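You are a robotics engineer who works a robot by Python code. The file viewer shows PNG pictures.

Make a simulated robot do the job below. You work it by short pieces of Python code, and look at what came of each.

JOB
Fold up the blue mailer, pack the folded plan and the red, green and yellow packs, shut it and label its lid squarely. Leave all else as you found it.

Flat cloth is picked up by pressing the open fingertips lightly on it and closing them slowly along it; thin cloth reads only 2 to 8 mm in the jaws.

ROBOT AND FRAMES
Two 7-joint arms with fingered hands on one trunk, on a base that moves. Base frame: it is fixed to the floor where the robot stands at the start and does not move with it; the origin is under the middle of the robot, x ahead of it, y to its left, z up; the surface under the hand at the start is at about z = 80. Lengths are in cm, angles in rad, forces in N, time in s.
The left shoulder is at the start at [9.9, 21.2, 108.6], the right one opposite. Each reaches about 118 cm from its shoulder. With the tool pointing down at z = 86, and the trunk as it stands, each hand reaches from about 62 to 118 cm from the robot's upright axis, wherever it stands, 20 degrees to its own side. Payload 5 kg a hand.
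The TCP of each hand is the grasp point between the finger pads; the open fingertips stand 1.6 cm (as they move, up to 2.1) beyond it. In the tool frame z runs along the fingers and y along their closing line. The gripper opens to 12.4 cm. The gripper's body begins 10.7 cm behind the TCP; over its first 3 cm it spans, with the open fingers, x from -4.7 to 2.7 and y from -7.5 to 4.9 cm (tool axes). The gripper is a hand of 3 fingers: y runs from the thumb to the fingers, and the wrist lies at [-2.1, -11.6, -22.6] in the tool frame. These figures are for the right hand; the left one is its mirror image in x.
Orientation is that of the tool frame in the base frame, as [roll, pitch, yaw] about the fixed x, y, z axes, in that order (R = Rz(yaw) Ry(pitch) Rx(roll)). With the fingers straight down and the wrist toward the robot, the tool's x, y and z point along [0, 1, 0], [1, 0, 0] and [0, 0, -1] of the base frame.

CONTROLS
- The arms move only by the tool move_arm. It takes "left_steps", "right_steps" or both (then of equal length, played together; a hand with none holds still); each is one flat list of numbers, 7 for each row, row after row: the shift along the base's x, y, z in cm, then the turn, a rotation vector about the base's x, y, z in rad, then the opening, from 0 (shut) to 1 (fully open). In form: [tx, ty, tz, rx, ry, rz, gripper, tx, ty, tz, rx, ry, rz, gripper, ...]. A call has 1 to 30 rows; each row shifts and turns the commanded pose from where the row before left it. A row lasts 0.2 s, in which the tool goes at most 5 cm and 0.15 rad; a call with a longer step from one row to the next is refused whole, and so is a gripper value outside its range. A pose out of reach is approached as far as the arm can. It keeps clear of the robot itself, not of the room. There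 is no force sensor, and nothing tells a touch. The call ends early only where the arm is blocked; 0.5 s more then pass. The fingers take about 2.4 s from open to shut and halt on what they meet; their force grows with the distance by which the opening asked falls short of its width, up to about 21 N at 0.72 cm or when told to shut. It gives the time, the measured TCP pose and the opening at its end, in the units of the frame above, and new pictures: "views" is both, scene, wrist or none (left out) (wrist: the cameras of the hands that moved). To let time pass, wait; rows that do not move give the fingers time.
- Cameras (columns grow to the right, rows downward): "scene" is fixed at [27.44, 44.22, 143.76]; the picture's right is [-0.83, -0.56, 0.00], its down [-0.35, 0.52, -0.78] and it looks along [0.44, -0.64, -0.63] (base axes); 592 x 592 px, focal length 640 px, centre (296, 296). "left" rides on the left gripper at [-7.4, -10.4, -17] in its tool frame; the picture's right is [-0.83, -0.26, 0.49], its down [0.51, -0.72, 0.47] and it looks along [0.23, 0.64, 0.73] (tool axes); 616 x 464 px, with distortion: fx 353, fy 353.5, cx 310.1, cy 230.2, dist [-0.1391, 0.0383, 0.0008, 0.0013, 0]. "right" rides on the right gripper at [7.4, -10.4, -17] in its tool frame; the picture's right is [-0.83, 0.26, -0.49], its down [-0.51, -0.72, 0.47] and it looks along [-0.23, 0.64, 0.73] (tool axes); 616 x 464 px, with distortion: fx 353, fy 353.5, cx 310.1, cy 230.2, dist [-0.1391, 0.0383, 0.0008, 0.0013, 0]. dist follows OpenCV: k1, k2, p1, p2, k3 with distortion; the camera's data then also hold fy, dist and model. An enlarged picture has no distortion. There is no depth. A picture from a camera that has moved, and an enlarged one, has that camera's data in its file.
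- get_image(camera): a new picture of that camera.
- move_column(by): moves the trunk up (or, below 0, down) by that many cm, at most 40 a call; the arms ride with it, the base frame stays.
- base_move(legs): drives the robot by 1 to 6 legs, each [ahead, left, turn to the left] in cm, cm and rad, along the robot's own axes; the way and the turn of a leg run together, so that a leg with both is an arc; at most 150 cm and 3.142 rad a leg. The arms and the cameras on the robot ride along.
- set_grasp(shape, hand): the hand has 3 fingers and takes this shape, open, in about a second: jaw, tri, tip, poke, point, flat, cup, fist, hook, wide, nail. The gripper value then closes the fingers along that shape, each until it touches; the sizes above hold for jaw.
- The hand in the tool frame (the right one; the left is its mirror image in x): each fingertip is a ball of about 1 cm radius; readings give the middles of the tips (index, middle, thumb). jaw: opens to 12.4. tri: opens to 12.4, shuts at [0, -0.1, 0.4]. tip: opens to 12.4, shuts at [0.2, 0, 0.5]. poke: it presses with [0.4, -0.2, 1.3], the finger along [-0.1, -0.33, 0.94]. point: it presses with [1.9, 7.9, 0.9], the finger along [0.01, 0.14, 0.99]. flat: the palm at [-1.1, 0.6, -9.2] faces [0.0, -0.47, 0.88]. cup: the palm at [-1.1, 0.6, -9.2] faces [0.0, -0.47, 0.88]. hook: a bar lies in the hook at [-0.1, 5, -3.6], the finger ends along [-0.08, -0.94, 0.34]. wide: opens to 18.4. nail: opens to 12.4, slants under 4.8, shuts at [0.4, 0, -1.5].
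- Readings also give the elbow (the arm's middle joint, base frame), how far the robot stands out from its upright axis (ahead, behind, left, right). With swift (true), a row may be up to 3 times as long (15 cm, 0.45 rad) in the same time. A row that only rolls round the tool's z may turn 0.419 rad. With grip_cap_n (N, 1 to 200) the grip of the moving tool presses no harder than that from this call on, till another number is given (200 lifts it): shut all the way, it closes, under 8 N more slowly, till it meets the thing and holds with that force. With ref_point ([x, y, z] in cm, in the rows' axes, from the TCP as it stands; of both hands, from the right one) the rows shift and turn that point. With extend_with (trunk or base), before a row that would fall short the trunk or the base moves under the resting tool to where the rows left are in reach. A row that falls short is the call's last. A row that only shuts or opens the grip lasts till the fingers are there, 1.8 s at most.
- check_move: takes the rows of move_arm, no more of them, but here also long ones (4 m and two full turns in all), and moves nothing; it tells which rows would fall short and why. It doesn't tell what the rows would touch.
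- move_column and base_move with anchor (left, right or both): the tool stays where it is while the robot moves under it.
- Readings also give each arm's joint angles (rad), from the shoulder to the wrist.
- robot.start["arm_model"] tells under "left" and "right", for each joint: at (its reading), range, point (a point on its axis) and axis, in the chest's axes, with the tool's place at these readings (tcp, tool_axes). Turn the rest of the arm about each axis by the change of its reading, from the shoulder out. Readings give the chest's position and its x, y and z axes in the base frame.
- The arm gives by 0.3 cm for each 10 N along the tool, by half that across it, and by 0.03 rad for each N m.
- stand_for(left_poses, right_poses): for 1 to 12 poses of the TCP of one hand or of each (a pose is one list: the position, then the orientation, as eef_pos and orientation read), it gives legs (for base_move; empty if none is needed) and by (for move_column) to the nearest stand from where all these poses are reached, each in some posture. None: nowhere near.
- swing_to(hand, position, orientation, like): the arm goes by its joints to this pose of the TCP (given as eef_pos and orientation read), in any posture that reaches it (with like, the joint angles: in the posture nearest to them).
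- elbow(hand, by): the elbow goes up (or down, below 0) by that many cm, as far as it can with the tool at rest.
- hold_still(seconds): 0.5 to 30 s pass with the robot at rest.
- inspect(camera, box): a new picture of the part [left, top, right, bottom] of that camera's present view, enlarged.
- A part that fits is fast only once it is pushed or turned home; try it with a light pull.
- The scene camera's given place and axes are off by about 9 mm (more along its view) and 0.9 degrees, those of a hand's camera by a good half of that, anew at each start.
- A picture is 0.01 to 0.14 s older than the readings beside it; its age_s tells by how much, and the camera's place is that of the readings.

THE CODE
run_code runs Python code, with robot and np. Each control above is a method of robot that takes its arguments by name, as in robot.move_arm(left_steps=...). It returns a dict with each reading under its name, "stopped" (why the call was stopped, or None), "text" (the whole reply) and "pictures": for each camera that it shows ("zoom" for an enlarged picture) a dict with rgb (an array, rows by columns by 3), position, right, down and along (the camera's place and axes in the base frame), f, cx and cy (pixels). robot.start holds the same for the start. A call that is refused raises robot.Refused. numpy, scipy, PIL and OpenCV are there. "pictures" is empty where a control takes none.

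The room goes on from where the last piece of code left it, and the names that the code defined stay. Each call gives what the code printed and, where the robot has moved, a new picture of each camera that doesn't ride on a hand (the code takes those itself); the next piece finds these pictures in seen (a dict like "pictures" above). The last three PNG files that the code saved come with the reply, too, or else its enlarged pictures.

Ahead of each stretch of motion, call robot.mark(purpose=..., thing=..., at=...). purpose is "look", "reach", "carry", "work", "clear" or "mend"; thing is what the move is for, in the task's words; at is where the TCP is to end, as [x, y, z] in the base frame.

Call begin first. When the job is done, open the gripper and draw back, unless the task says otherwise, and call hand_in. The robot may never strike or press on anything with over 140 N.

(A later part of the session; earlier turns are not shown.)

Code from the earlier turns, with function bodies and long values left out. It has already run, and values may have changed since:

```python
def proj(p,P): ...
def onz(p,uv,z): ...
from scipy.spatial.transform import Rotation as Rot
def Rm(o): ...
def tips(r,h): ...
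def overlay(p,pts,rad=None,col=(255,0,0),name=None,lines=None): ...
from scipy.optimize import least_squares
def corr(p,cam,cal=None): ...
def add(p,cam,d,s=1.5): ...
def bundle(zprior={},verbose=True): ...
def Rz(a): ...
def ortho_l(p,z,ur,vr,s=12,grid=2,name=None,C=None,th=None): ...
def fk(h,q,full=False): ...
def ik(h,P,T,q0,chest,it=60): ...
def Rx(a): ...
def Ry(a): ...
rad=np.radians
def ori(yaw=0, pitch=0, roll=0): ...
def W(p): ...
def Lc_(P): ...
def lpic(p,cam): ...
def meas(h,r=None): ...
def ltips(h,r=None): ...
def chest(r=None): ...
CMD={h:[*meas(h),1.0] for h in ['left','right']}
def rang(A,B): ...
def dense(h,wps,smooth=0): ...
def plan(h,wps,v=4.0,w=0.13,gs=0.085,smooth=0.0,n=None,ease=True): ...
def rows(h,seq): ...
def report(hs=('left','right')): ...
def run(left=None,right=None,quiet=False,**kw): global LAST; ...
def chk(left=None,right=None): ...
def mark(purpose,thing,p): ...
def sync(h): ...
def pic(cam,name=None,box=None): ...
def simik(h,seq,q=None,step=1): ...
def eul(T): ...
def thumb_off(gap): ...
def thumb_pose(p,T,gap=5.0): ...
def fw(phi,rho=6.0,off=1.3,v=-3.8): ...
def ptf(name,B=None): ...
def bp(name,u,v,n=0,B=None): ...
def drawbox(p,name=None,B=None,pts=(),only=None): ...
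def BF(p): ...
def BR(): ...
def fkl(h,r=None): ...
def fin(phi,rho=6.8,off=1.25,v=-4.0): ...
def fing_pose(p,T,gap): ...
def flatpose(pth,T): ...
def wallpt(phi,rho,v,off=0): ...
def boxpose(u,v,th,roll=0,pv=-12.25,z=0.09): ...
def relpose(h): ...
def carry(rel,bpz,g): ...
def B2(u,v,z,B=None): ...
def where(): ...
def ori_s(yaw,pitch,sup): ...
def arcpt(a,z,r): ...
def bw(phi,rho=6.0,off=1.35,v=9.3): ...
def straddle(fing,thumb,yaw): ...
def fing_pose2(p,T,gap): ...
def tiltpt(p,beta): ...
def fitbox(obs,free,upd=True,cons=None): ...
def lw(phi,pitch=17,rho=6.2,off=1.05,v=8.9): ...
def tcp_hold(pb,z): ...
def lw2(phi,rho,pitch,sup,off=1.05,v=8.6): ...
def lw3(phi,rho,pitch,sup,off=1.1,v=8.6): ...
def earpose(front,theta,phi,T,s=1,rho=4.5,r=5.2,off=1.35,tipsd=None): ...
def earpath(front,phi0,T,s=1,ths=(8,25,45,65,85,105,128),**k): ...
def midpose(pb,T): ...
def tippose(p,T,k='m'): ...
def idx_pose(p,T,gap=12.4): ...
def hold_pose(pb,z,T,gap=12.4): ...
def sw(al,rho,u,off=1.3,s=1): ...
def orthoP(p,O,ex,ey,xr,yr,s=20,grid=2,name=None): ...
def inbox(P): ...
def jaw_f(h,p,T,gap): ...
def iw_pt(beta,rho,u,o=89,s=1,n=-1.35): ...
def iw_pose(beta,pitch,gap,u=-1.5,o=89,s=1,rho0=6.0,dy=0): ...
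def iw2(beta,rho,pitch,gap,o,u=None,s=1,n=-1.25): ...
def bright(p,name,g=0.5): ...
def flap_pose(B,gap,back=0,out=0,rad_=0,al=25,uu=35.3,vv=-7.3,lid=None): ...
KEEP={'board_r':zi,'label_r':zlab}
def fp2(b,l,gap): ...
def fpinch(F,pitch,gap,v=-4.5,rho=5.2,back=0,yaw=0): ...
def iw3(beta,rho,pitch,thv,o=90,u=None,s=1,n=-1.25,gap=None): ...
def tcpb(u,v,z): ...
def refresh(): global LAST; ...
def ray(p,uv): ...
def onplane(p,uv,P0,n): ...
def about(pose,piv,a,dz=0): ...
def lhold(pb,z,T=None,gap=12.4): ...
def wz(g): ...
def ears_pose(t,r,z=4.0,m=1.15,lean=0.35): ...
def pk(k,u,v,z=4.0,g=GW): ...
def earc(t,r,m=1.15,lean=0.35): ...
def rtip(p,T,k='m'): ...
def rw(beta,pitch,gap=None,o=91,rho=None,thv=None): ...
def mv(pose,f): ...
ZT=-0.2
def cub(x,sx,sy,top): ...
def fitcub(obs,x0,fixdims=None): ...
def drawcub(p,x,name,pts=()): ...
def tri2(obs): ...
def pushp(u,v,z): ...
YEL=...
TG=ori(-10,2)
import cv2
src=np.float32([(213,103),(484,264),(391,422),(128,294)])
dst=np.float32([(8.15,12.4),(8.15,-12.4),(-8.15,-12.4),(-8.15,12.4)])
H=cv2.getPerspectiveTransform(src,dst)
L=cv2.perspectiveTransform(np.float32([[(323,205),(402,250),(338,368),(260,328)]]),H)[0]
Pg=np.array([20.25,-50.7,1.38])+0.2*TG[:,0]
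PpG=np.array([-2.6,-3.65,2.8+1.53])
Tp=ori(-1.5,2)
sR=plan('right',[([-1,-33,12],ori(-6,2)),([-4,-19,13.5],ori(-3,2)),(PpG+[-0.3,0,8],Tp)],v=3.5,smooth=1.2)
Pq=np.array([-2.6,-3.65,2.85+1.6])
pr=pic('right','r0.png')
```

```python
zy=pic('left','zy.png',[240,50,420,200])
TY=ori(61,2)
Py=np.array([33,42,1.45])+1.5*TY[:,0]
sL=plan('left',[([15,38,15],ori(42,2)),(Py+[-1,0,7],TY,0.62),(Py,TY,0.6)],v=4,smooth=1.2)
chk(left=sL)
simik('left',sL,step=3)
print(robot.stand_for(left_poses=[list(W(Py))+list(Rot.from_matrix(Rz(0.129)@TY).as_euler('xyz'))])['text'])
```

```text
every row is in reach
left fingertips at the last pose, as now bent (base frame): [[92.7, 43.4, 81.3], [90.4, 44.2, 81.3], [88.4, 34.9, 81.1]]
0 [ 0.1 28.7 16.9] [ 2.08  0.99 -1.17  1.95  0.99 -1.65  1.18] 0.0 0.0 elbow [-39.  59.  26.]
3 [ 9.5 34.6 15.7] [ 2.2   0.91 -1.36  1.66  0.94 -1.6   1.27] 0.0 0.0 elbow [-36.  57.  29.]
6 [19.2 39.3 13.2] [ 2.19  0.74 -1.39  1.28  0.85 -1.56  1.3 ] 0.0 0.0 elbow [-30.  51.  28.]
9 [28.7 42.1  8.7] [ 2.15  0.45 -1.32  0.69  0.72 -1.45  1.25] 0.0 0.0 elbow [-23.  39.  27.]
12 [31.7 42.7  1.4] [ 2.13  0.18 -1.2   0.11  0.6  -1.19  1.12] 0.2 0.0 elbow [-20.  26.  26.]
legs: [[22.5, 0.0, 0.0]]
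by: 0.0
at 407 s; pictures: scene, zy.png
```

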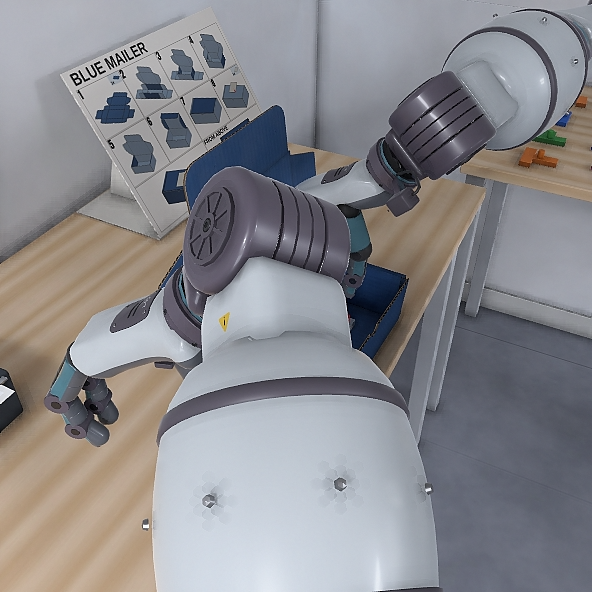

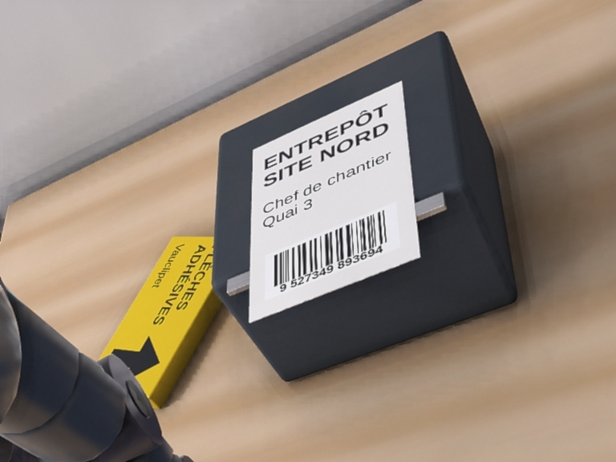

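```python
xd=fitcub([(zy,1,1,1,(219,135)),(zy,1,-1,1,(444,29)),(zy,-1,-1,1,(466,200)),(zy,-1,1,1,(212,284)),(zy,-1,1,0,(286,382)),(zy,-1,-1,0,(518,302))],[30.5,29,0,10,12,7.1])
print('ZT',ZT)
for uv in [(253,149),(402,81),(420,258),(249,322)]: print('label',onz(zy,uv,xd[5]+ZT+0.1).round(2))
for uv in [(172,237),(213,236),(150,400)]: print('yel top',onz(zy,uv,1.2).round(2))
print(onz(zy,(162,408),0.0).round(2))
drawcub(zy,YEL,'a.png')
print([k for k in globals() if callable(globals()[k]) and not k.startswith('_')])
print(list(KEEP))
```

```text
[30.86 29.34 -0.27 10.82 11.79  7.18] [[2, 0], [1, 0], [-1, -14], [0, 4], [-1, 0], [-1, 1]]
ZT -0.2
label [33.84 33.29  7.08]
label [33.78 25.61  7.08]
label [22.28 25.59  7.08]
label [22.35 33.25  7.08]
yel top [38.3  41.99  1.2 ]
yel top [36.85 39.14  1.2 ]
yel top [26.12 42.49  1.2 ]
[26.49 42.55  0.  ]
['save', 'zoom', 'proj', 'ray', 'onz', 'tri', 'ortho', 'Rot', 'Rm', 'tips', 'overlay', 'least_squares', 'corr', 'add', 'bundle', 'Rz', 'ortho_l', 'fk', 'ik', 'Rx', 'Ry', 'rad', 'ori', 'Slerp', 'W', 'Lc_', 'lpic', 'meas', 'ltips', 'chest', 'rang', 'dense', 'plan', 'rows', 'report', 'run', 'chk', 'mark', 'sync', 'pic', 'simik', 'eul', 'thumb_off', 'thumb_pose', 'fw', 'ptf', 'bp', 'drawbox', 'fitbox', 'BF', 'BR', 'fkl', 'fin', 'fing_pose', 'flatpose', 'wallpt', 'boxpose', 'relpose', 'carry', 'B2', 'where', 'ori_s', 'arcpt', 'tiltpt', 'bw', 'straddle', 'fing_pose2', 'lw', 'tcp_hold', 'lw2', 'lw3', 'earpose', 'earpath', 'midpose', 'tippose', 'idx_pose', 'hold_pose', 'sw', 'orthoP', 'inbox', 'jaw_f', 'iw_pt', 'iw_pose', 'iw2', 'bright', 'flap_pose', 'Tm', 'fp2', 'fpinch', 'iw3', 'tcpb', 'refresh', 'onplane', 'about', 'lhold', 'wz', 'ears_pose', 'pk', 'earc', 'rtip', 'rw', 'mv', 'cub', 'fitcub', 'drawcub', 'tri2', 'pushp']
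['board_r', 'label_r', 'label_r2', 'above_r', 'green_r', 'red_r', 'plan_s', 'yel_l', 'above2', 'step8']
at 407 s; pictures: a.png
```

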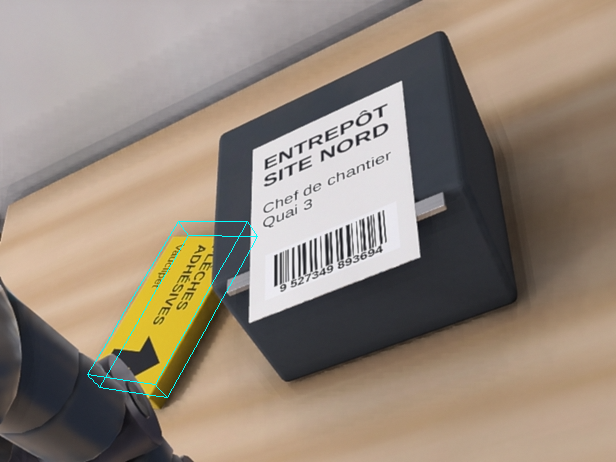

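```python
TY=ori(60,2.5)
Py=np.array([32.2,42.25,1.45])+1.4*ori(61,0)[:,0]
sL=plan('left',[([14,39,16],ori(42,2)),(Py+[-1,0.6,8],TY,0.62),(Py+[0,0.2,4.5],TY,0.61)],v=3.5,smooth=1.2)
sR=plan('right',[([-4,-18,17],ori(0,2)),([-4,-30,22],ori(5,5),0.8)],v=3,smooth=1,n=len(sL))
mark('reach','yellow pack',Py)
run(left=sL,right=sR)
pl=pic('left','l0.png'); zy=pic('left','zy.png',[180,220,440,440])
```

```text
left tcp [30.71 43.07  6.1 ] err [-0.26 -0.06  0.15] rot [ 0.001  0.003 -0.001] gap 7.6 tips [[33.75, 46.75, 5.81], [31.73, 48.0, 5.85], [28.28, 38.84, 5.45]] q [2.107, 0.326, -1.14, 0.445, 0.543, -1.367, 1.166]
right tcp [ -4.21 -30.1   21.93] err [-0.21 -0.1  -0.07] rot [ 0.004  0.005 -0.002] gap 10.0 tips [[1.6, -28.67, 21.9], [1.86, -31.16, 21.85], [-10.1, -30.49, 21.08]] q [2.459, 1.19, -1.536, 2.044, 1.265, -1.251, 0.824]
at 410 s; pictures: scene, l0.png, zy.png
```

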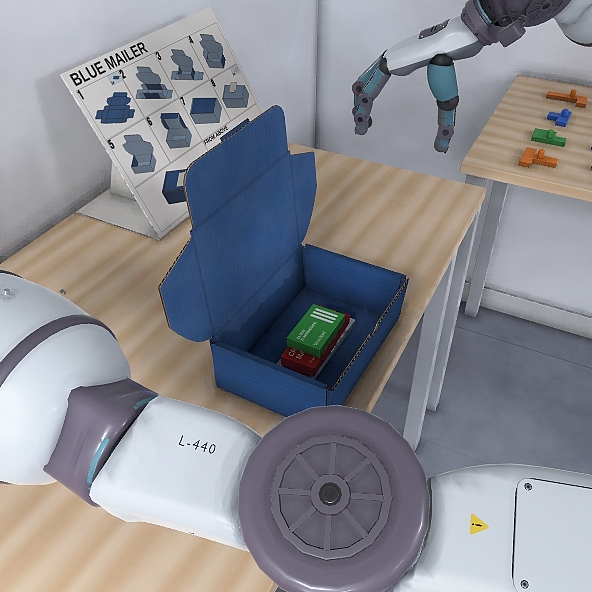

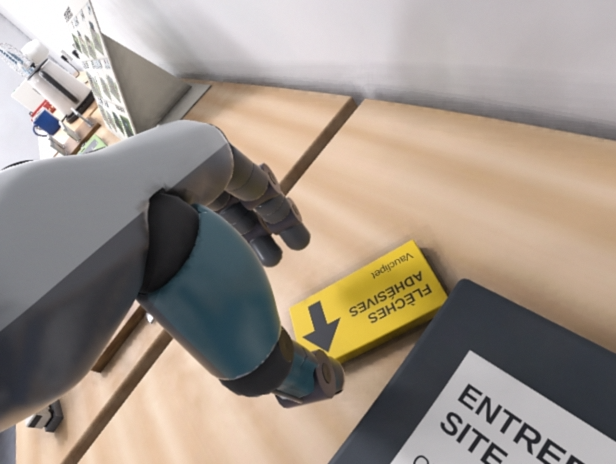

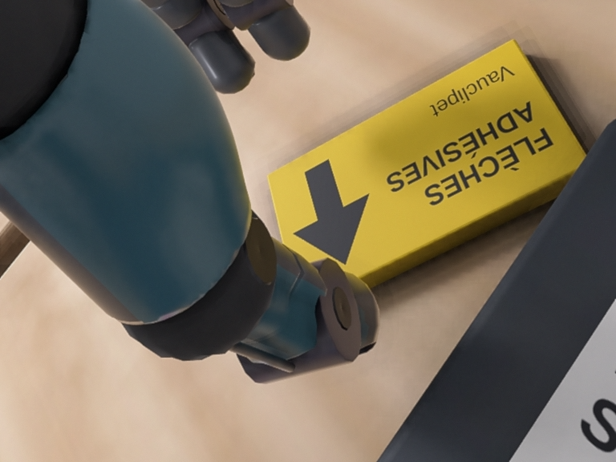

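```python
xy=fitcub([(zy,1,1,1,(514,39)),(zy,1,-1,1,(585,153)),(zy,-1,1,1,(268,176))],[32.2,42.25,-29,11,5.3,1.15,0.05][:7],fixdims=np.array([11.0,5.3,1.15]))
for z in (1.1,1.3):
    P=[onz(zy,uv,z) for uv in [(514,39),(585,153),(268,176)]]
    print(np.round(P,2),((P[1]+P[2])/2).round(2),np.linalg.norm(P[0]-P[1]).round(2),np.linalg.norm(P[0]-P[2]).round(2))
print(onz(zy,(372,290),0.05).round(2),onz(zy,(556,198),0.05).round(2),onz(zy,(365,273),1.2).round(2))
drawcub(zy,xy,'a.png',pts=ltips('left'))
```

```text
[ 32.91  42.54 -28.51  11.     5.29   1.15  -0.49] [[-3, -2], [1, 2], [1, 0]]
[[38.85 41.85  1.1 ]
 [36.42 37.48  1.1 ]
 [29.34 47.17  1.1 ]] [32.88 42.32  1.1 ] 5.01 10.89
[[38.78 41.74  1.3 ]
 [36.37 37.4   1.3 ]
 [29.36 47.    1.3 ]] [32.87 42.2   1.3 ] 4.96 10.79
[28.71 41.22  0.05] [34.87 37.83  0.05] [29.11 41.18  1.2 ]
at 410 s; pictures: a.png
```

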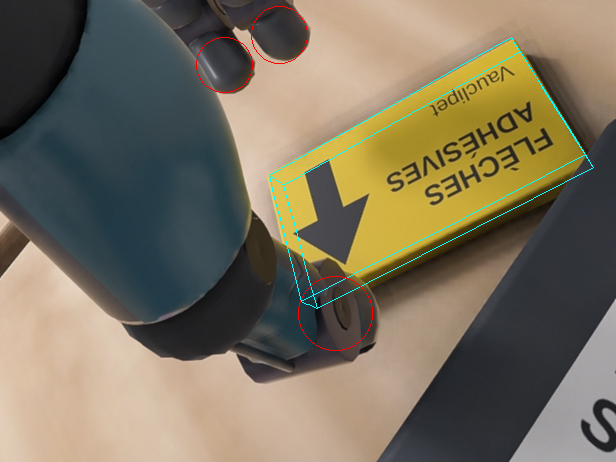

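```python
TY=ori(60.5,2)
Py=np.array([32.87,42.27,1.38])+1.9*ori(61,0)[:,0]+[0.22,0.05,0]
s=plan('left',[(Py+[0,0,1.5],TY,0.55),(Py,TY,0.51)],v=1.5,smooth=0.4)
run(left=s)
run(left=[(Py,TY,0.0)],grip_cap_n=12)
zy=pic('left','zy.png',[180,190,440,410])
```

```text
left tcp [31.26 42.97  1.63] err [-0.17 -0.27  0.25] rot [-0.001 -0.005  0.001] gap 6.21 tips [[34.02, 46.19, 1.32], [31.84, 47.37, 1.29], [29.19, 39.45, 1.17]] q [2.087, 0.264, -1.126, 0.298, 0.529, -1.265, 1.159]
left tcp [31.29 42.92  1.68] err [-0.14 -0.32  0.3 ] rot [-0.004 -0.004 -0.   ] gap 5.09 tips [[33.6, 45.37, 1.25], [31.63, 46.65, 1.29], [29.33, 39.57, 1.17]] q [2.087, 0.264, -1.126, 0.298, 0.531, -1.267, 1.159]
at 413 s; pictures: scene, zy.png
```

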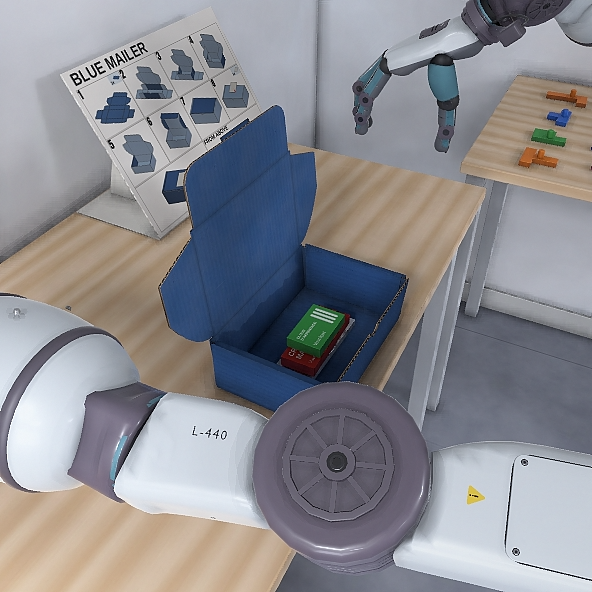

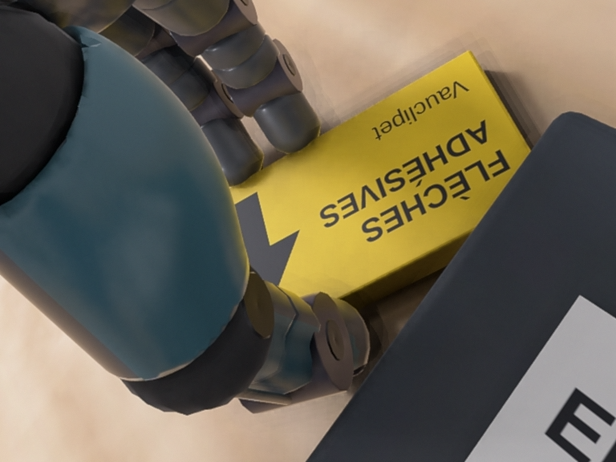

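```python
PpY=np.array([-2.7,-3.65,6.0])
mark('carry','yellow pack',PpY)
run(left=plan('left',[(Py+[-0.3,0.3,2.3],TY)],v=0.7))
zy2=pic('left','zy.png',[180,190,440,410])
```

```text
left tcp [31.04 43.34  3.88] err [-0.09 -0.2   0.2 ] rot [ 0.001 -0.005  0.001] gap 4.86 tips [[33.45, 45.83, 3.5], [31.24, 47.04, 3.49], [29.28, 40.18, 3.51]] q [2.093, 0.302, -1.119, 0.38, 0.524, -1.321, 1.166]
at 414 s; pictures: scene, zy.png
```

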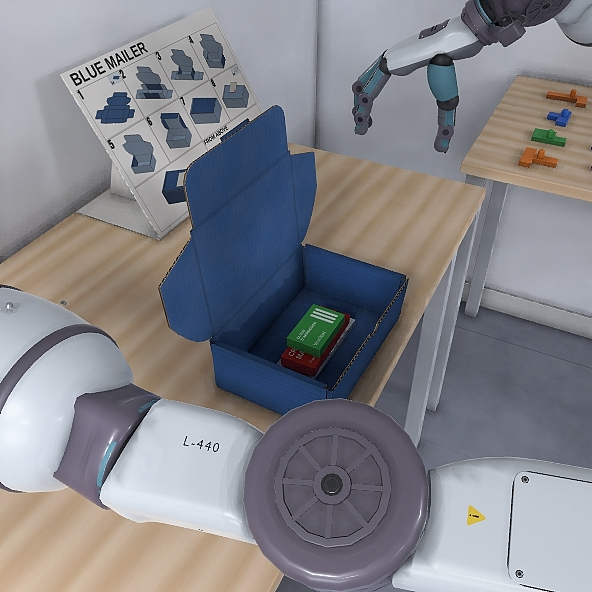

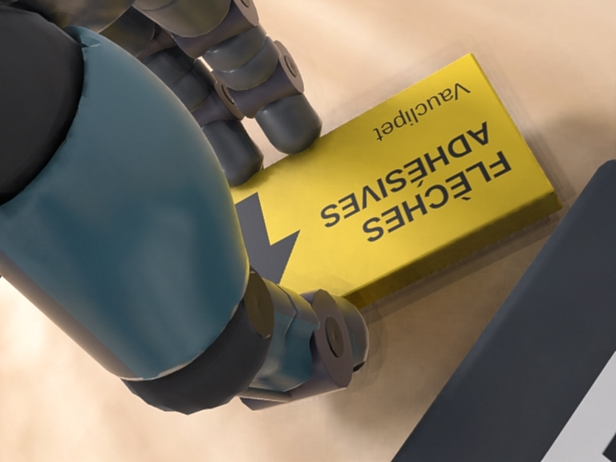

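```python
run(left=plan('left',[([22,44,4.5],ori(55,2)),([10,40,5.5],ori(42,2))],v=3.0,smooth=1))
zy2=pic('left','zy.png',[180,190,440,410])
```

```text
left tcp [ 9.87 39.84  5.51] err [-0.13 -0.16  0.01] rot [ 0.003 -0.003  0.003] gap 2.6 tips [[12.12, 40.77, 5.15], [10.43, 42.55, 5.13], [8.05, 38.33, 5.0]] q [1.84, 0.901, -1.072, 1.639, 0.684, -1.632, 1.297]
at 417 s; pictures: scene, zy.png
```

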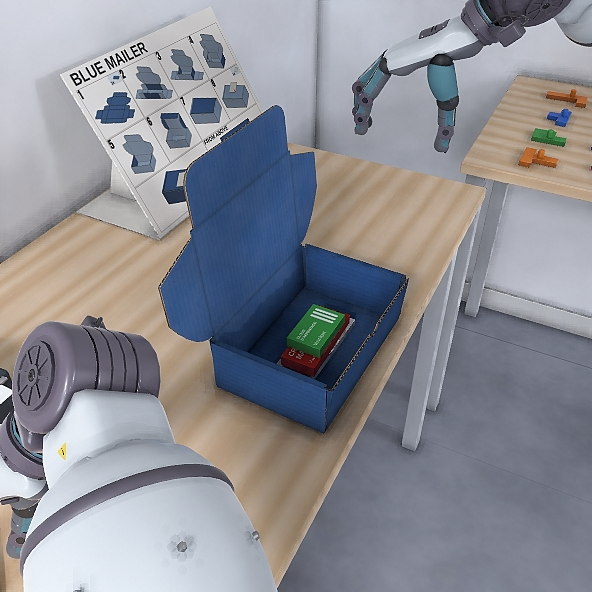

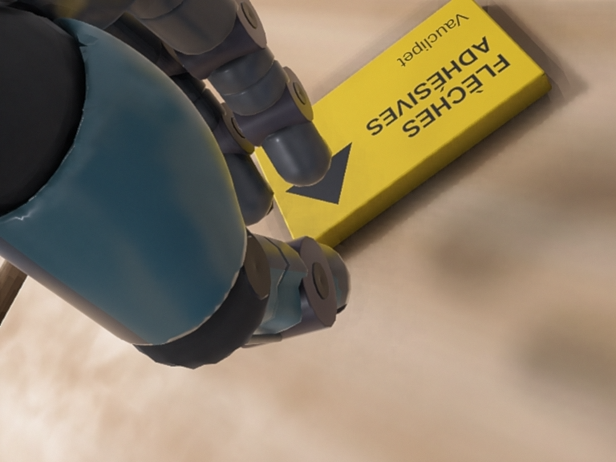

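```python
pl=pic('left','l0.png')
P=[onz(zy2,uv,1.2) for uv in [(474,-2),(546,73),(303,252)]]
print(np.round(P,2))
zy3=pic('left','zy3.png',[240,160,460,350])
```

```text
[[21.2  39.17  1.2 ]
 [18.17 35.44  1.2 ]
 [ 9.72 42.1   1.2 ]]
at 417 s; pictures: l0.png, zy3.png
```

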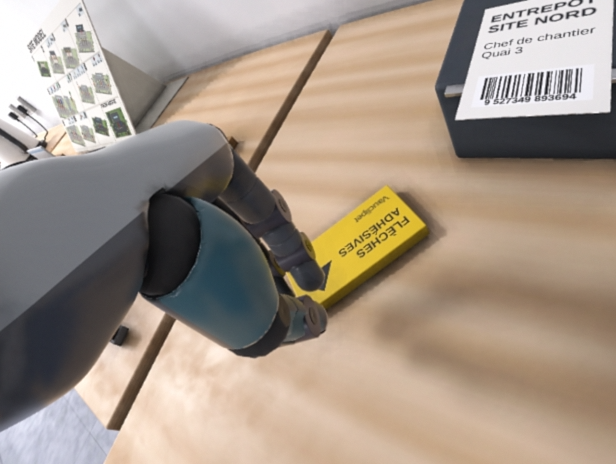

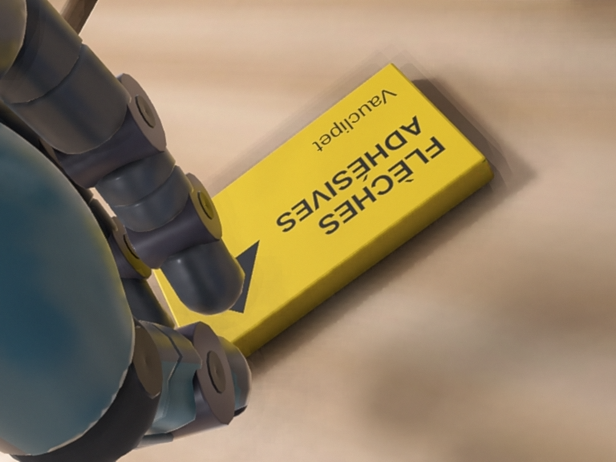

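```python
xy=fitcub([(zy3,1,1,1,(391,63)),(zy3,1,-1,1,(487,159)),(zy3,1,-1,0,(495,175)),(zy3,-1,-1,0,(247,359))],[15.5,40.6,-38,10.85,5.0,1.2,0.05],fixdims=None)
def fitz(obs,x0,z0=0.05):
    f=lambda x: np.concatenate([proj(p,cub(np.r_[x,z0],sx,sy,t))-uv for p,sx,sy,t,uv in obs])
    s=least_squares(f,np.array(x0,float)); print(s.x.round(2),s.fun.round()); return np.r_[s.x,z0]
xy=fitz([(zy3,1,1,1,(391,63)),(zy3,1,-1,1,(487,159)),(zy3,1,-1,0,(495,175)),(zy3,-1,-1,0,(247,359))],[15.5,40.6,-38,10.85,5.0,1.2])
drawcub(zy3,xy,'a.png')
a=xy[2]; ax=Rz(rad(a))[:,0]
TY=ori(a+90,2)
Py=np.array([xy[0],xy[1],1.5])-ax*(xy[3]/2-2.6)
sv=list(CMD['left'])
s=plan('left',[(Py+[0,0,3],TY,0.6),(Py,TY,0.55),([-15.3,38,1.5],ori(96,2)),([-15.3,38,1.0],ori(96,2)),([-10,30,10],ori(70,2)),([-4,12,14],ori(25,2)),([-3,0,13],ori(-2,2)),([-3,-0.8,6],ori(-2,2))],v=4)
simik('left',s,step=2)
```

```text
[ 17.31  42.34 -37.92  10.83   6.11   1.09  -2.66] [[0, 0], [0, 0], [0, 0], [0, 0]]
[ 16.14  40.64 -37.92   9.67   5.46   0.97] [-0.  0.  0. -0.  0.  0. -0. -0.]
0 [10.2 40.1  5.5] [ 1.91  0.92 -1.18  1.62  0.73 -1.59  1.33] 0.0 0.0 elbow [-37.  57.  21.]
2 [11.4 40.7  5.2] [ 2.    0.91 -1.3   1.57  0.77 -1.57  1.4 ] 0.0 0.0 elbow [-36.  57.  23.]
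4 [12.7 41.2  4.9] [ 2.04  0.89 -1.36  1.52  0.79 -1.56  1.43] 0.0 0.0 elbow [-35.  56.  24.]
6 [13.9 41.8  4.6] [ 2.06  0.86 -1.38  1.46  0.79 -1.56  1.46] 0.0 0.0 elbow [-34.  55.  24.]
8 [12.7 41.8  1.5] [ 2.03  0.87 -1.41  1.48  0.77 -1.58  1.55] 0.0 0.0 elbow [-34.  55.  23.]
10 [ 4.8 40.7  1.5] [ 2.09  0.94 -1.51  1.69  0.85 -1.76  1.85] 0.0 0.0 elbow [-37.  58.  25.]
12 [-3.  39.7  1.5] [ 2.2   0.99 -1.67  1.86  0.99 -1.88  2.17] 0.0 0.0 elbow [-39.  59.  28.]
14 [-10.9  38.6   1.5] [ 2.3   1.03 -1.8   2.02  1.16 -1.98  2.49] 0.0 0.0 elbow [-40.  61.  30.]
16 [-14.2  36.3   2.9] [ 2.4   1.02 -1.89  2.11  1.25 -1.99  2.61] 0.1 0.0 elbow [-40.  60.  33.]
18 [-11.2  31.8   8. ] [ 2.45  0.96 -1.83  2.11  1.21 -1.97  2.39] 0.0 0.0 elbow [-38.  58.  35.]
20 [-8.8 26.4 10.8] [ 2.46  0.9  -1.78  2.11  1.17 -1.91  2.19] 0.0 0.0 elbow [-36.  56.  36.]
22 [-6.8 20.5 12.1] [ 2.43  0.83 -1.71  2.11  1.11 -1.83  2.  ] 0.0 0.0 elbow [-34.  54.  36.]
24 [-4.9 14.6 13.4] [ 2.39  0.76 -1.63  2.08  1.06 -1.75  1.8 ] 0.0 0.0 elbow [-31.  52.  35.]
26 [-3.7  8.4 13.7] [ 2.33  0.7  -1.56  2.05  1.02 -1.65  1.61] 0.0 0.0 elbow [-29.  49.  34.]
28 [-3.2  1.8 13.2] [ 2.26  0.62 -1.49  2.01  0.99 -1.55  1.41] 0.0 0.0 elbow [-27.  46.  31.]
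30 [-3.  -0.7  7.3] [ 2.15  0.59 -1.49  2.    0.89 -1.49  1.38] 0.0 0.0 elbow [-26.  45.  27.]
31 [-3.  -0.8  6. ] [ 2.13  0.59 -1.49  1.99  0.86 -1.49  1.38] 0.0 0.0 elbow [-26.  45.  26.]
at 417 s; pictures: a.png
```

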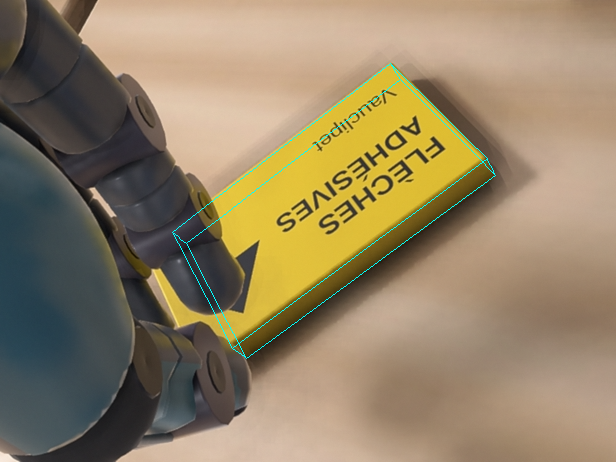

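```python
YEL=np.array([15.65,41.02,-37.9,10.9,5.45,1.0,0.05]); drawcub(zy3,YEL,'a.png')
a=YEL[2]; ax=Rz(rad(a))[:,0]
TY=ori(a+90,2)
Py=np.array([YEL[0],YEL[1],1.45])-ax*2.55+[0.15,0.17,0]
s=[(Py+[0,0,3],TY,0.6),(Py,TY,0.55)]+plan('left',[(Py,TY),([-14.9,42,1.5],ori(95,2))],v=5,ease=False)[2:]+[(np.array([-15,42,1.0]),ori(95,2),0.5)]
chk(left=s)
```

```text
every row is in reach
left fingertips at the last pose, as now bent (base frame): [[44.5, 34.0, 80.7], [42.2, 33.2, 80.7], [44.4, 31.4, 80.8]]
at 417 s; pictures: scene, a.png
```

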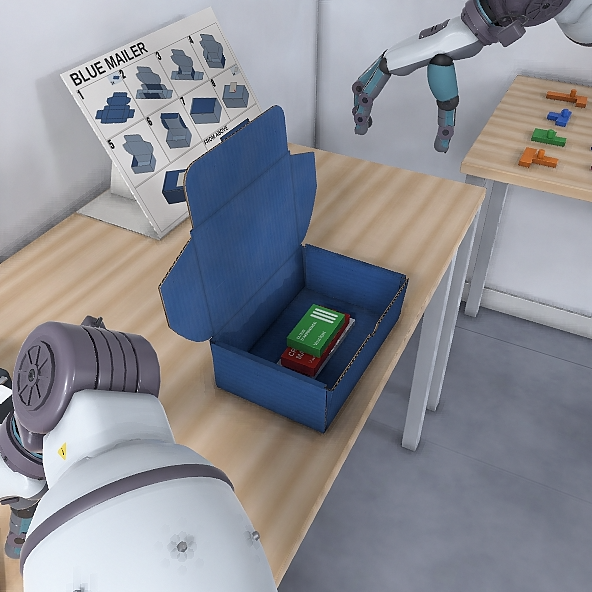

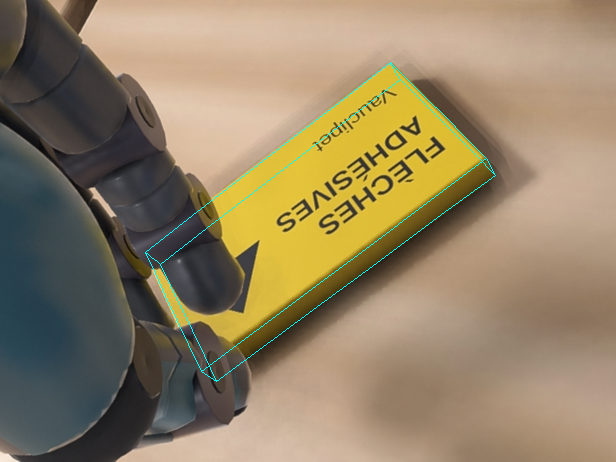

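```python
Py=np.array([YEL[0],YEL[1],1.42])-ax*2.7+[0.15,0.17,0]
mark('mend','yellow pack',Py)
run(left=plan('left',[(Py+[-0.5,-0.3,3.5],TY,0.6),(Py+[0,0,1.2],TY,0.6),(Py,TY,0.55)],v=1.5,gs=0.1,smooth=0.4))
run(left=[(Py,TY,0.0)],grip_cap_n=6)
zy2=pic('left','zy.png',[180,190,440,410])
```

```text
left tcp [13.58 42.62  1.69] err [-0.09 -0.22  0.27] rot [-0.002 -0.002  0.002] gap 7.11 tips [[16.85, 45.47, 1.3], [15.4, 47.66, 1.31], [10.73, 38.95, 1.14]] q [1.831, 0.826, -1.091, 1.459, 0.621, -1.63, 1.384]
left tcp [13.54 42.62  1.71] err [-0.13 -0.23  0.29] rot [-0.006 -0.003  0.002] gap 4.95 tips [[16.05, 44.56, 1.31], [14.3, 45.99, 1.25], [11.03, 39.34, 1.05]] q [1.829, 0.826, -1.089, 1.457, 0.623, -1.628, 1.384]
at 421 s; pictures: scene, zy.png
```

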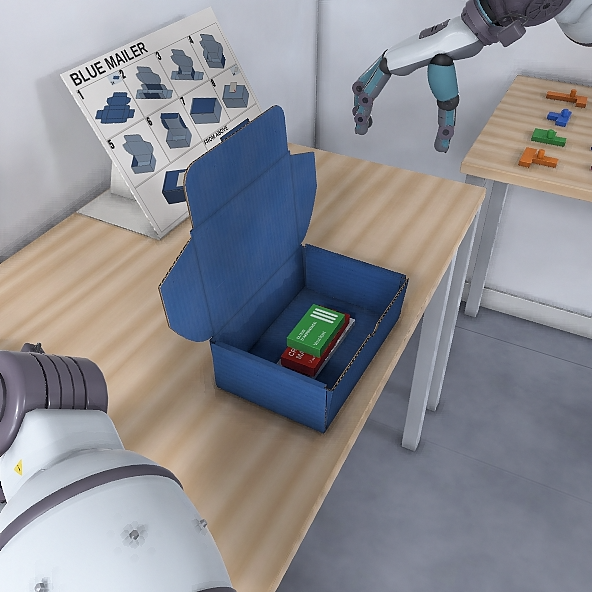

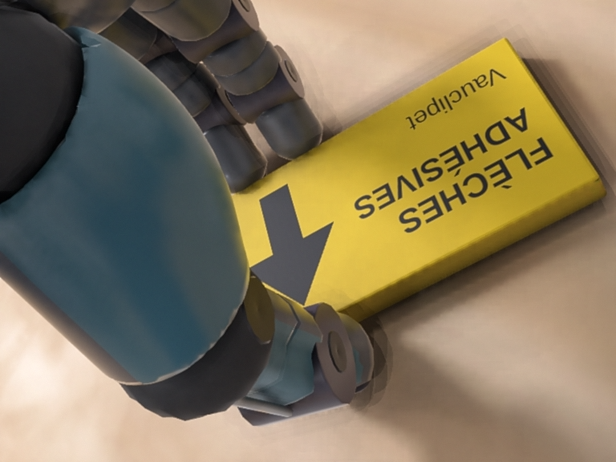

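```python
def yel_from(p,a,b,z=1.05):
    A,B=onz(p,a,z),onz(p,b,z); d=(A-B)/np.linalg.norm(A-B); ax=np.array([d[1],-d[0],0])
    c=(A+B)/2-5.45*ax; print('w',np.linalg.norm(A-B).round(2),'centre',c.round(2),'ang',np.degrees(np.arctan2(ax[1],ax[0])).round(1)); return c
c=yel_from(zy2,(507,37),(599,178))
P,T=meas('left')[:2]; rel=(c-P)@T; print('in hand',rel.round(2))
s=plan('left',[([-5,43,1.52],ori(80,2))],v=2.5,w=0.08)
run(left=s)
pl=pic('left','l0.png')
```

```text
w 5.38 centre [15.65 40.6   1.05] ang -37.2
in hand [-2.9  -0.33  0.66]
left tcp [-5.24 42.82  1.64] err [-0.24 -0.18  0.12] rot [-0.002 -0.007  0.004] gap 4.9 tips [[-3.94, 45.71, 1.25], [-6.16, 46.15, 1.18], [-5.8, 38.79, 1.12]] q [1.915, 1.056, -1.306, 1.904, 0.857, -2.007, 2.08]
at 424 s; pictures: scene, l0.png
```

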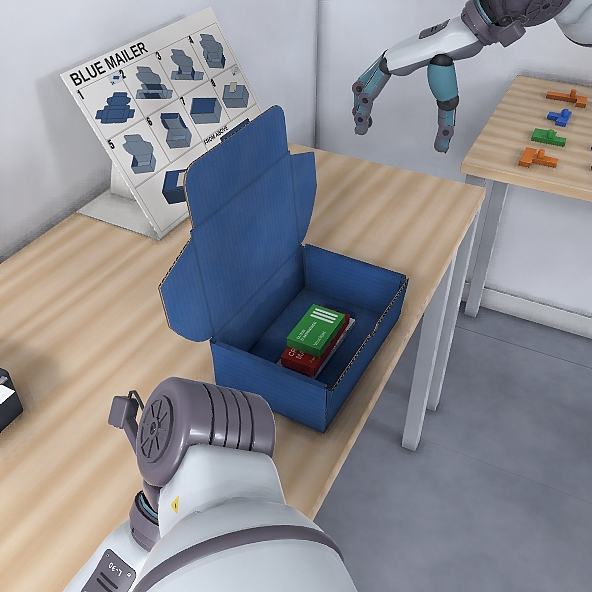

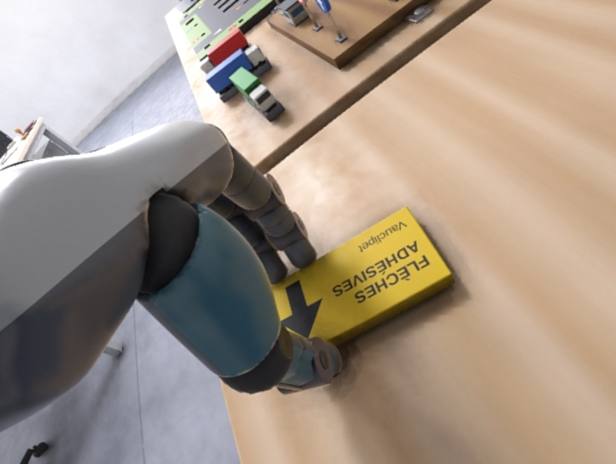

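```python
zy2=pic('left','zy.png',[250,190,480,410])
print([onz(pl,uv,0.05).round(2) for uv in [(221,384),(241,463),(202,121)]])
c=yel_from(pl,(407,207),(452,274)); P,T=meas('left'); print(((c-P)@T).round(2))
s=plan('left',[([-14.95,42,1.52],ori(95,2))],v=2.0,w=0.08)
chk(left=s+[(np.array([-14.95,42,0.9]),ori(95,2),0)])
```

```text
[array([-13.33,  42.21,   0.05]), array([-13.34,  36.98,   0.05]), array([-7.630e+00,  7.733e+01,  5.000e-02])]
w 5.36 centre [-2.39 42.14  1.05] ang -7.8
[-2.93 -0.2   0.6 ]
every row is in reach
left fingertips at the last pose, as now bent (base frame): [[44.1, 35.8, 80.7], [41.9, 35.3, 80.7], [45.0, 28.7, 80.6]]
at 424 s; pictures: scene, zy.png
```

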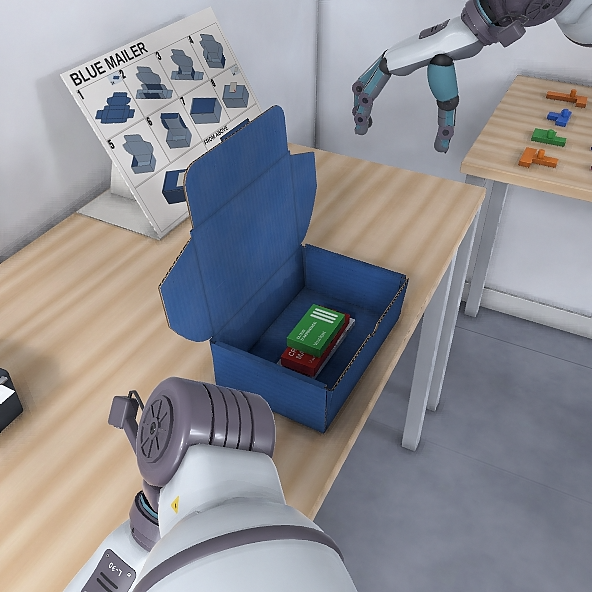

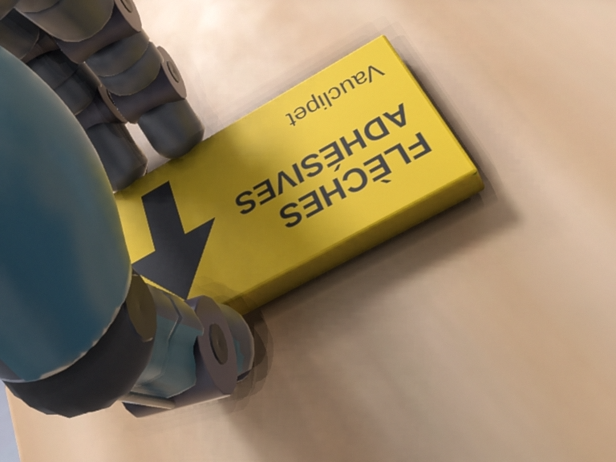

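```python
TE=ori(95,2)
run(left=plan('left',[([-14.85,42,1.52],TE)],v=2.0,w=0.07))
pl=pic('left','l0.png')
c=yel_from(pl,(407,207),(452,274))
```

```text
left tcp [-15.12  41.79   1.61] err [-0.27 -0.21  0.09] rot [ 0.003 -0.001  0.002] gap 4.88 tips [[-14.6, 44.91, 1.22], [-16.86, 44.77, 1.17], [-14.79, 37.89, 1.12]] q [2.302, 1.126, -1.806, 2.086, 1.18, -2.014, 2.56]
w 5.36 centre [-12.12  41.75   1.05] ang 7.0
at 426 s; pictures: scene, l0.png
```

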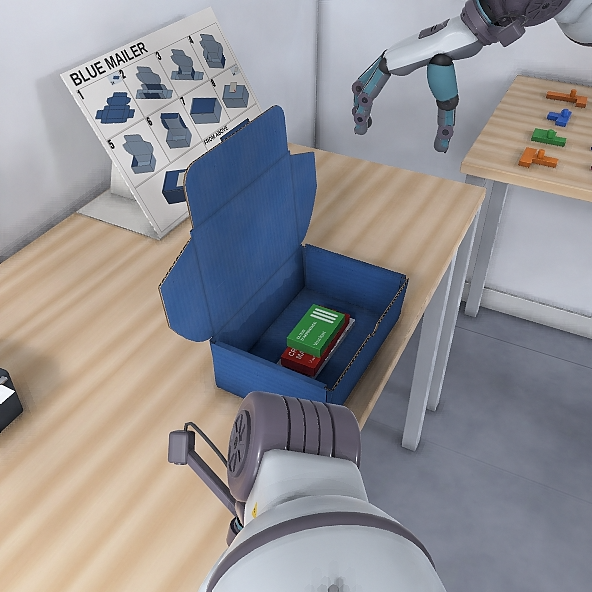

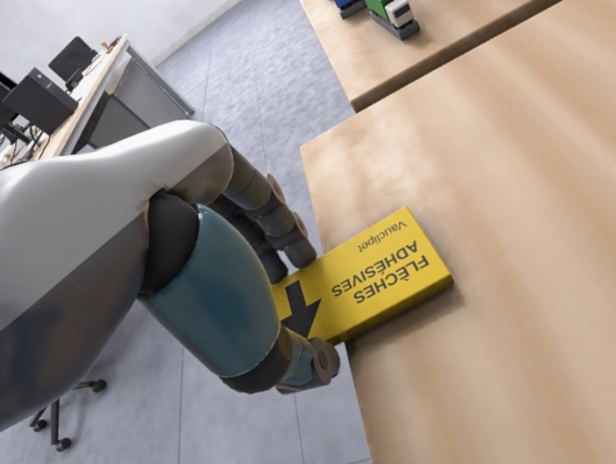

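```python
print([onz(pl,uv,0.05).round(2) for uv in [(346,347),(324,255),(371,462)]])
P0=CMD['left'][0].copy()
run(left=[(P0,TE,6.1/12.4)],quiet=True,grip_cap_n=200)
run(left=plan('left',[(P0+[0,-0.1,-0.62],TE)],v=0.4))
run(left=[(CMD['left'][0],TE,0.0)])
zy2=pic('left','zy.png',[250,190,480,410])
```

```text
[array([-13.42,  38.57,   0.05]), array([-13.46,  45.26,   0.05]), array([-13.51,  32.56,   0.05])]
left tcp [-15.07  41.69   1.1 ] err [-0.22 -0.21  0.2 ] rot [ 0.003  0.    -0.   ] gap 6.15 tips [[-14.56, 45.76, 0.8], [-16.92, 45.55, 0.81], [-14.66, 37.5, 0.58]] q [2.368, 1.115, -1.888, 2.084, 1.201, -1.981, 2.578]
left tcp [-15.14  41.67   1.02] err [-0.29 -0.23  0.12] rot [ 0.003  0.    -0.   ] gap 4.95 tips [[-14.5, 44.98, 0.6], [-16.96, 44.97, 0.77], [-14.89, 37.98, 0.63]] q [2.367, 1.115, -1.888, 2.086, 1.201, -1.981, 2.578]
at 430 s; pictures: scene, zy.png
```

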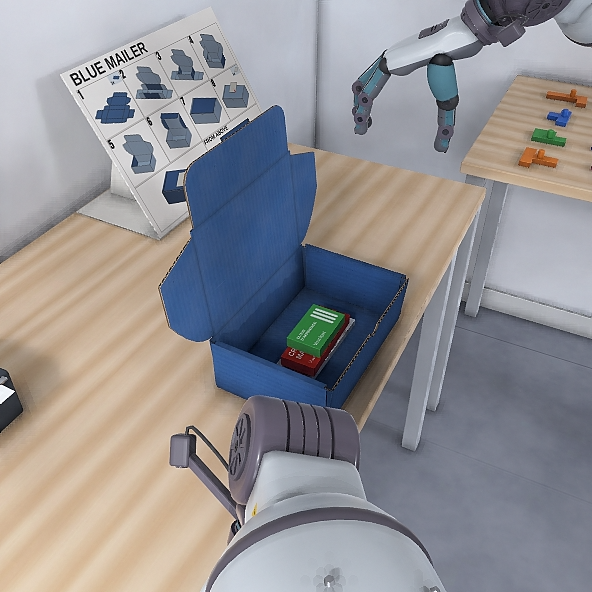

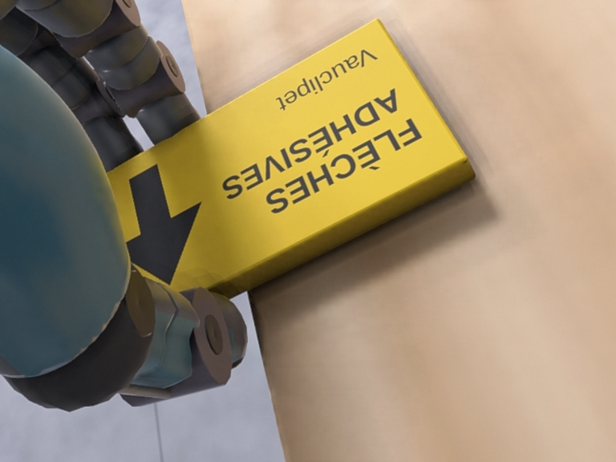

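```python
PpY=np.array([-2.7,-3.65+2.95,5.9])
mark('carry','yellow pack',PpY)
run(left=plan('left',[(CMD['left'][0]+[0.1,0,1.2],TE),([-11,39,3.5],ori(85,2)),([-7,32,5],ori(65,2))],v=2.0,w=0.09,smooth=0.6))
zy2=pic('left','zy.png',[250,190,480,410])
```

```text
left tcp [-7.15 31.75  5.13] err [-0.15 -0.25  0.13] rot [0.004 0.006 0.003] gap 4.89 tips [[-4.95, 34.3, 4.7], [-7.13, 35.3, 4.95], [-8.77, 28.43, 4.74]] q [2.443, 0.944, -1.913, 2.054, 1.094, -1.803, 2.206]
at 432 s; pictures: scene, zy.png
```

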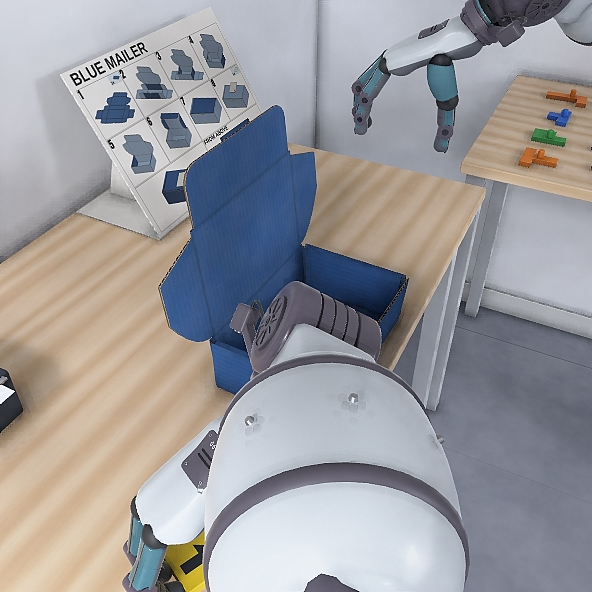

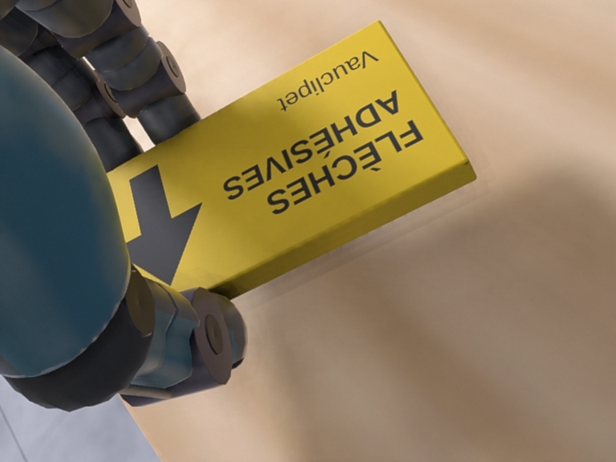

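```python
Tp=ori(-3.8,2)
run(left=plan('left',[([-5.5,22,12],ori(38,2)),([-3.8,9,13],ori(12,2)),([-2.9,-0.55,11],Tp)],v=3.2,w=0.11,smooth=1.0))
pl=pic('left','l0.png'); ps=pic('scene','s0.png',[230,250,420,440])
```

```text
left tcp [-2.95 -0.71 11.12] err [-0.05 -0.16  0.12] rot [ 0.001 -0.007  0.003] gap 4.81 tips [[0.36, -1.7, 10.82], [0.48, 0.71, 10.88], [-6.56, -0.61, 10.54]] q [2.459, 0.578, -1.782, 1.99, 1.052, -1.295, 1.466]
at 435 s; pictures: scene, l0.png, s0.png
```

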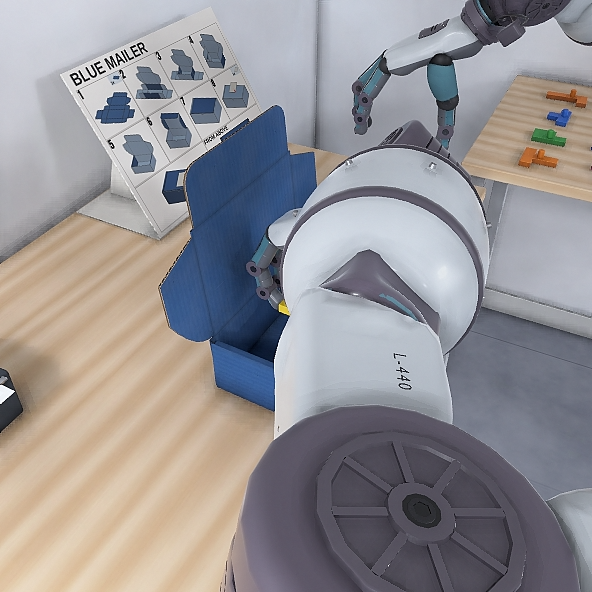

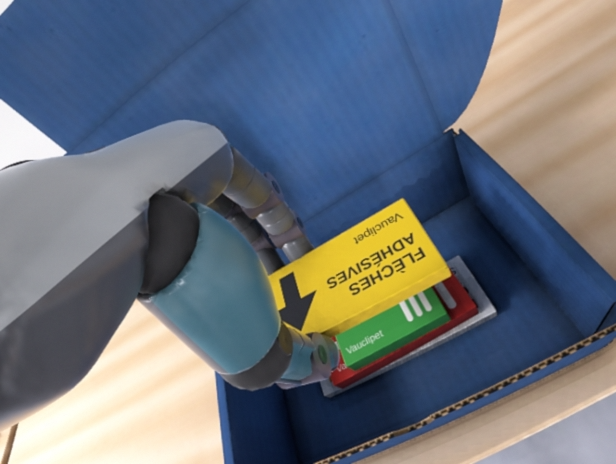

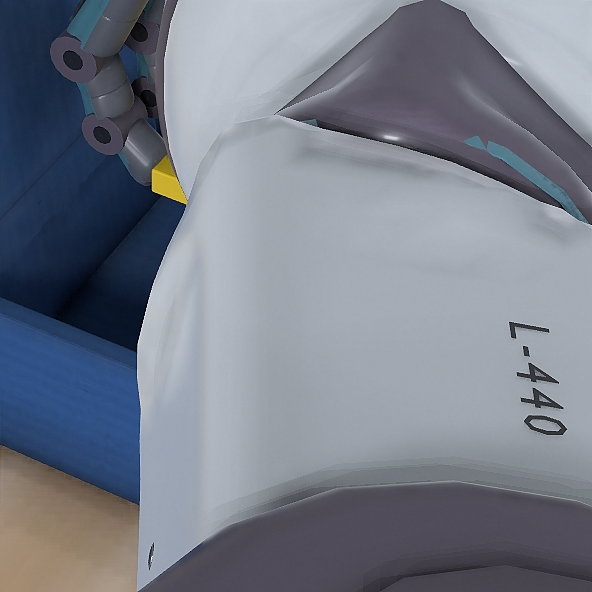

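```python
A,B=onz(pl,(346,364),4.4),onz(pl,(448,313),4.4); print(A.round(2),B.round(2))
P,T=meas('left'); c=yel_from(pl,(403,198),(448,268),z=P[2]+0.05); print(((c-P)@T).round(2))
gc=(A+B)/2+np.array([2.4,0,0]); print(gc)
Pq=CMD['left'][0]+np.r_[(gc-c)[:2],0]; Pq[2]=5.35; print(Pq)
if np.linalg.norm((gc-c)[:2])<1.0:
    run(left=plan('left',[(Pq+[0,0,2.5],Tp),(Pq,Tp)],v=1.8,smooth=0.4))
    mark('clear','yellow pack',Pq+[0,0,8])
    run(left=[(Pq,Tp,6.6/12.4)],quiet=True)
    run(left=plan('left',[(Pq+[-0.5,0,7.5],Tp)],v=2.5))
    pl=pic('left','l0.png')
```

```text
[-5.26  0.18  4.4 ] [-5.62 -7.75  4.4 ]
w 5.5 centre [-3.26 -3.57 11.17] ang -92.7
[-2.87 -0.12 -0.06]
[-3.04130867 -3.78399737  4.4       ]
[-2.68539544 -0.76119105  5.35      ]
left tcp [-2.76 -0.93  5.53] err [-0.07 -0.17  0.18] rot [-0.002 -0.007  0.005] gap 4.75 tips [[0.56, -1.91, 5.23], [0.74, 0.32, 5.18], [-6.36, -0.75, 5.07]] q [2.396, 0.567, -1.827, 1.99, 0.962, -1.262, 1.517]
left tcp [-3.53 -0.87 12.94] err [-0.35 -0.11  0.09] rot [0.001 0.001 0.004] gap 6.54 tips [[0.7, -1.87, 12.62], [0.91, 0.39, 12.58], [-7.9, -0.59, 12.41]] q [2.489, 0.578, -1.77, 1.991, 1.098, -1.309, 1.454]
at 439 s; pictures: scene, l0.png
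```

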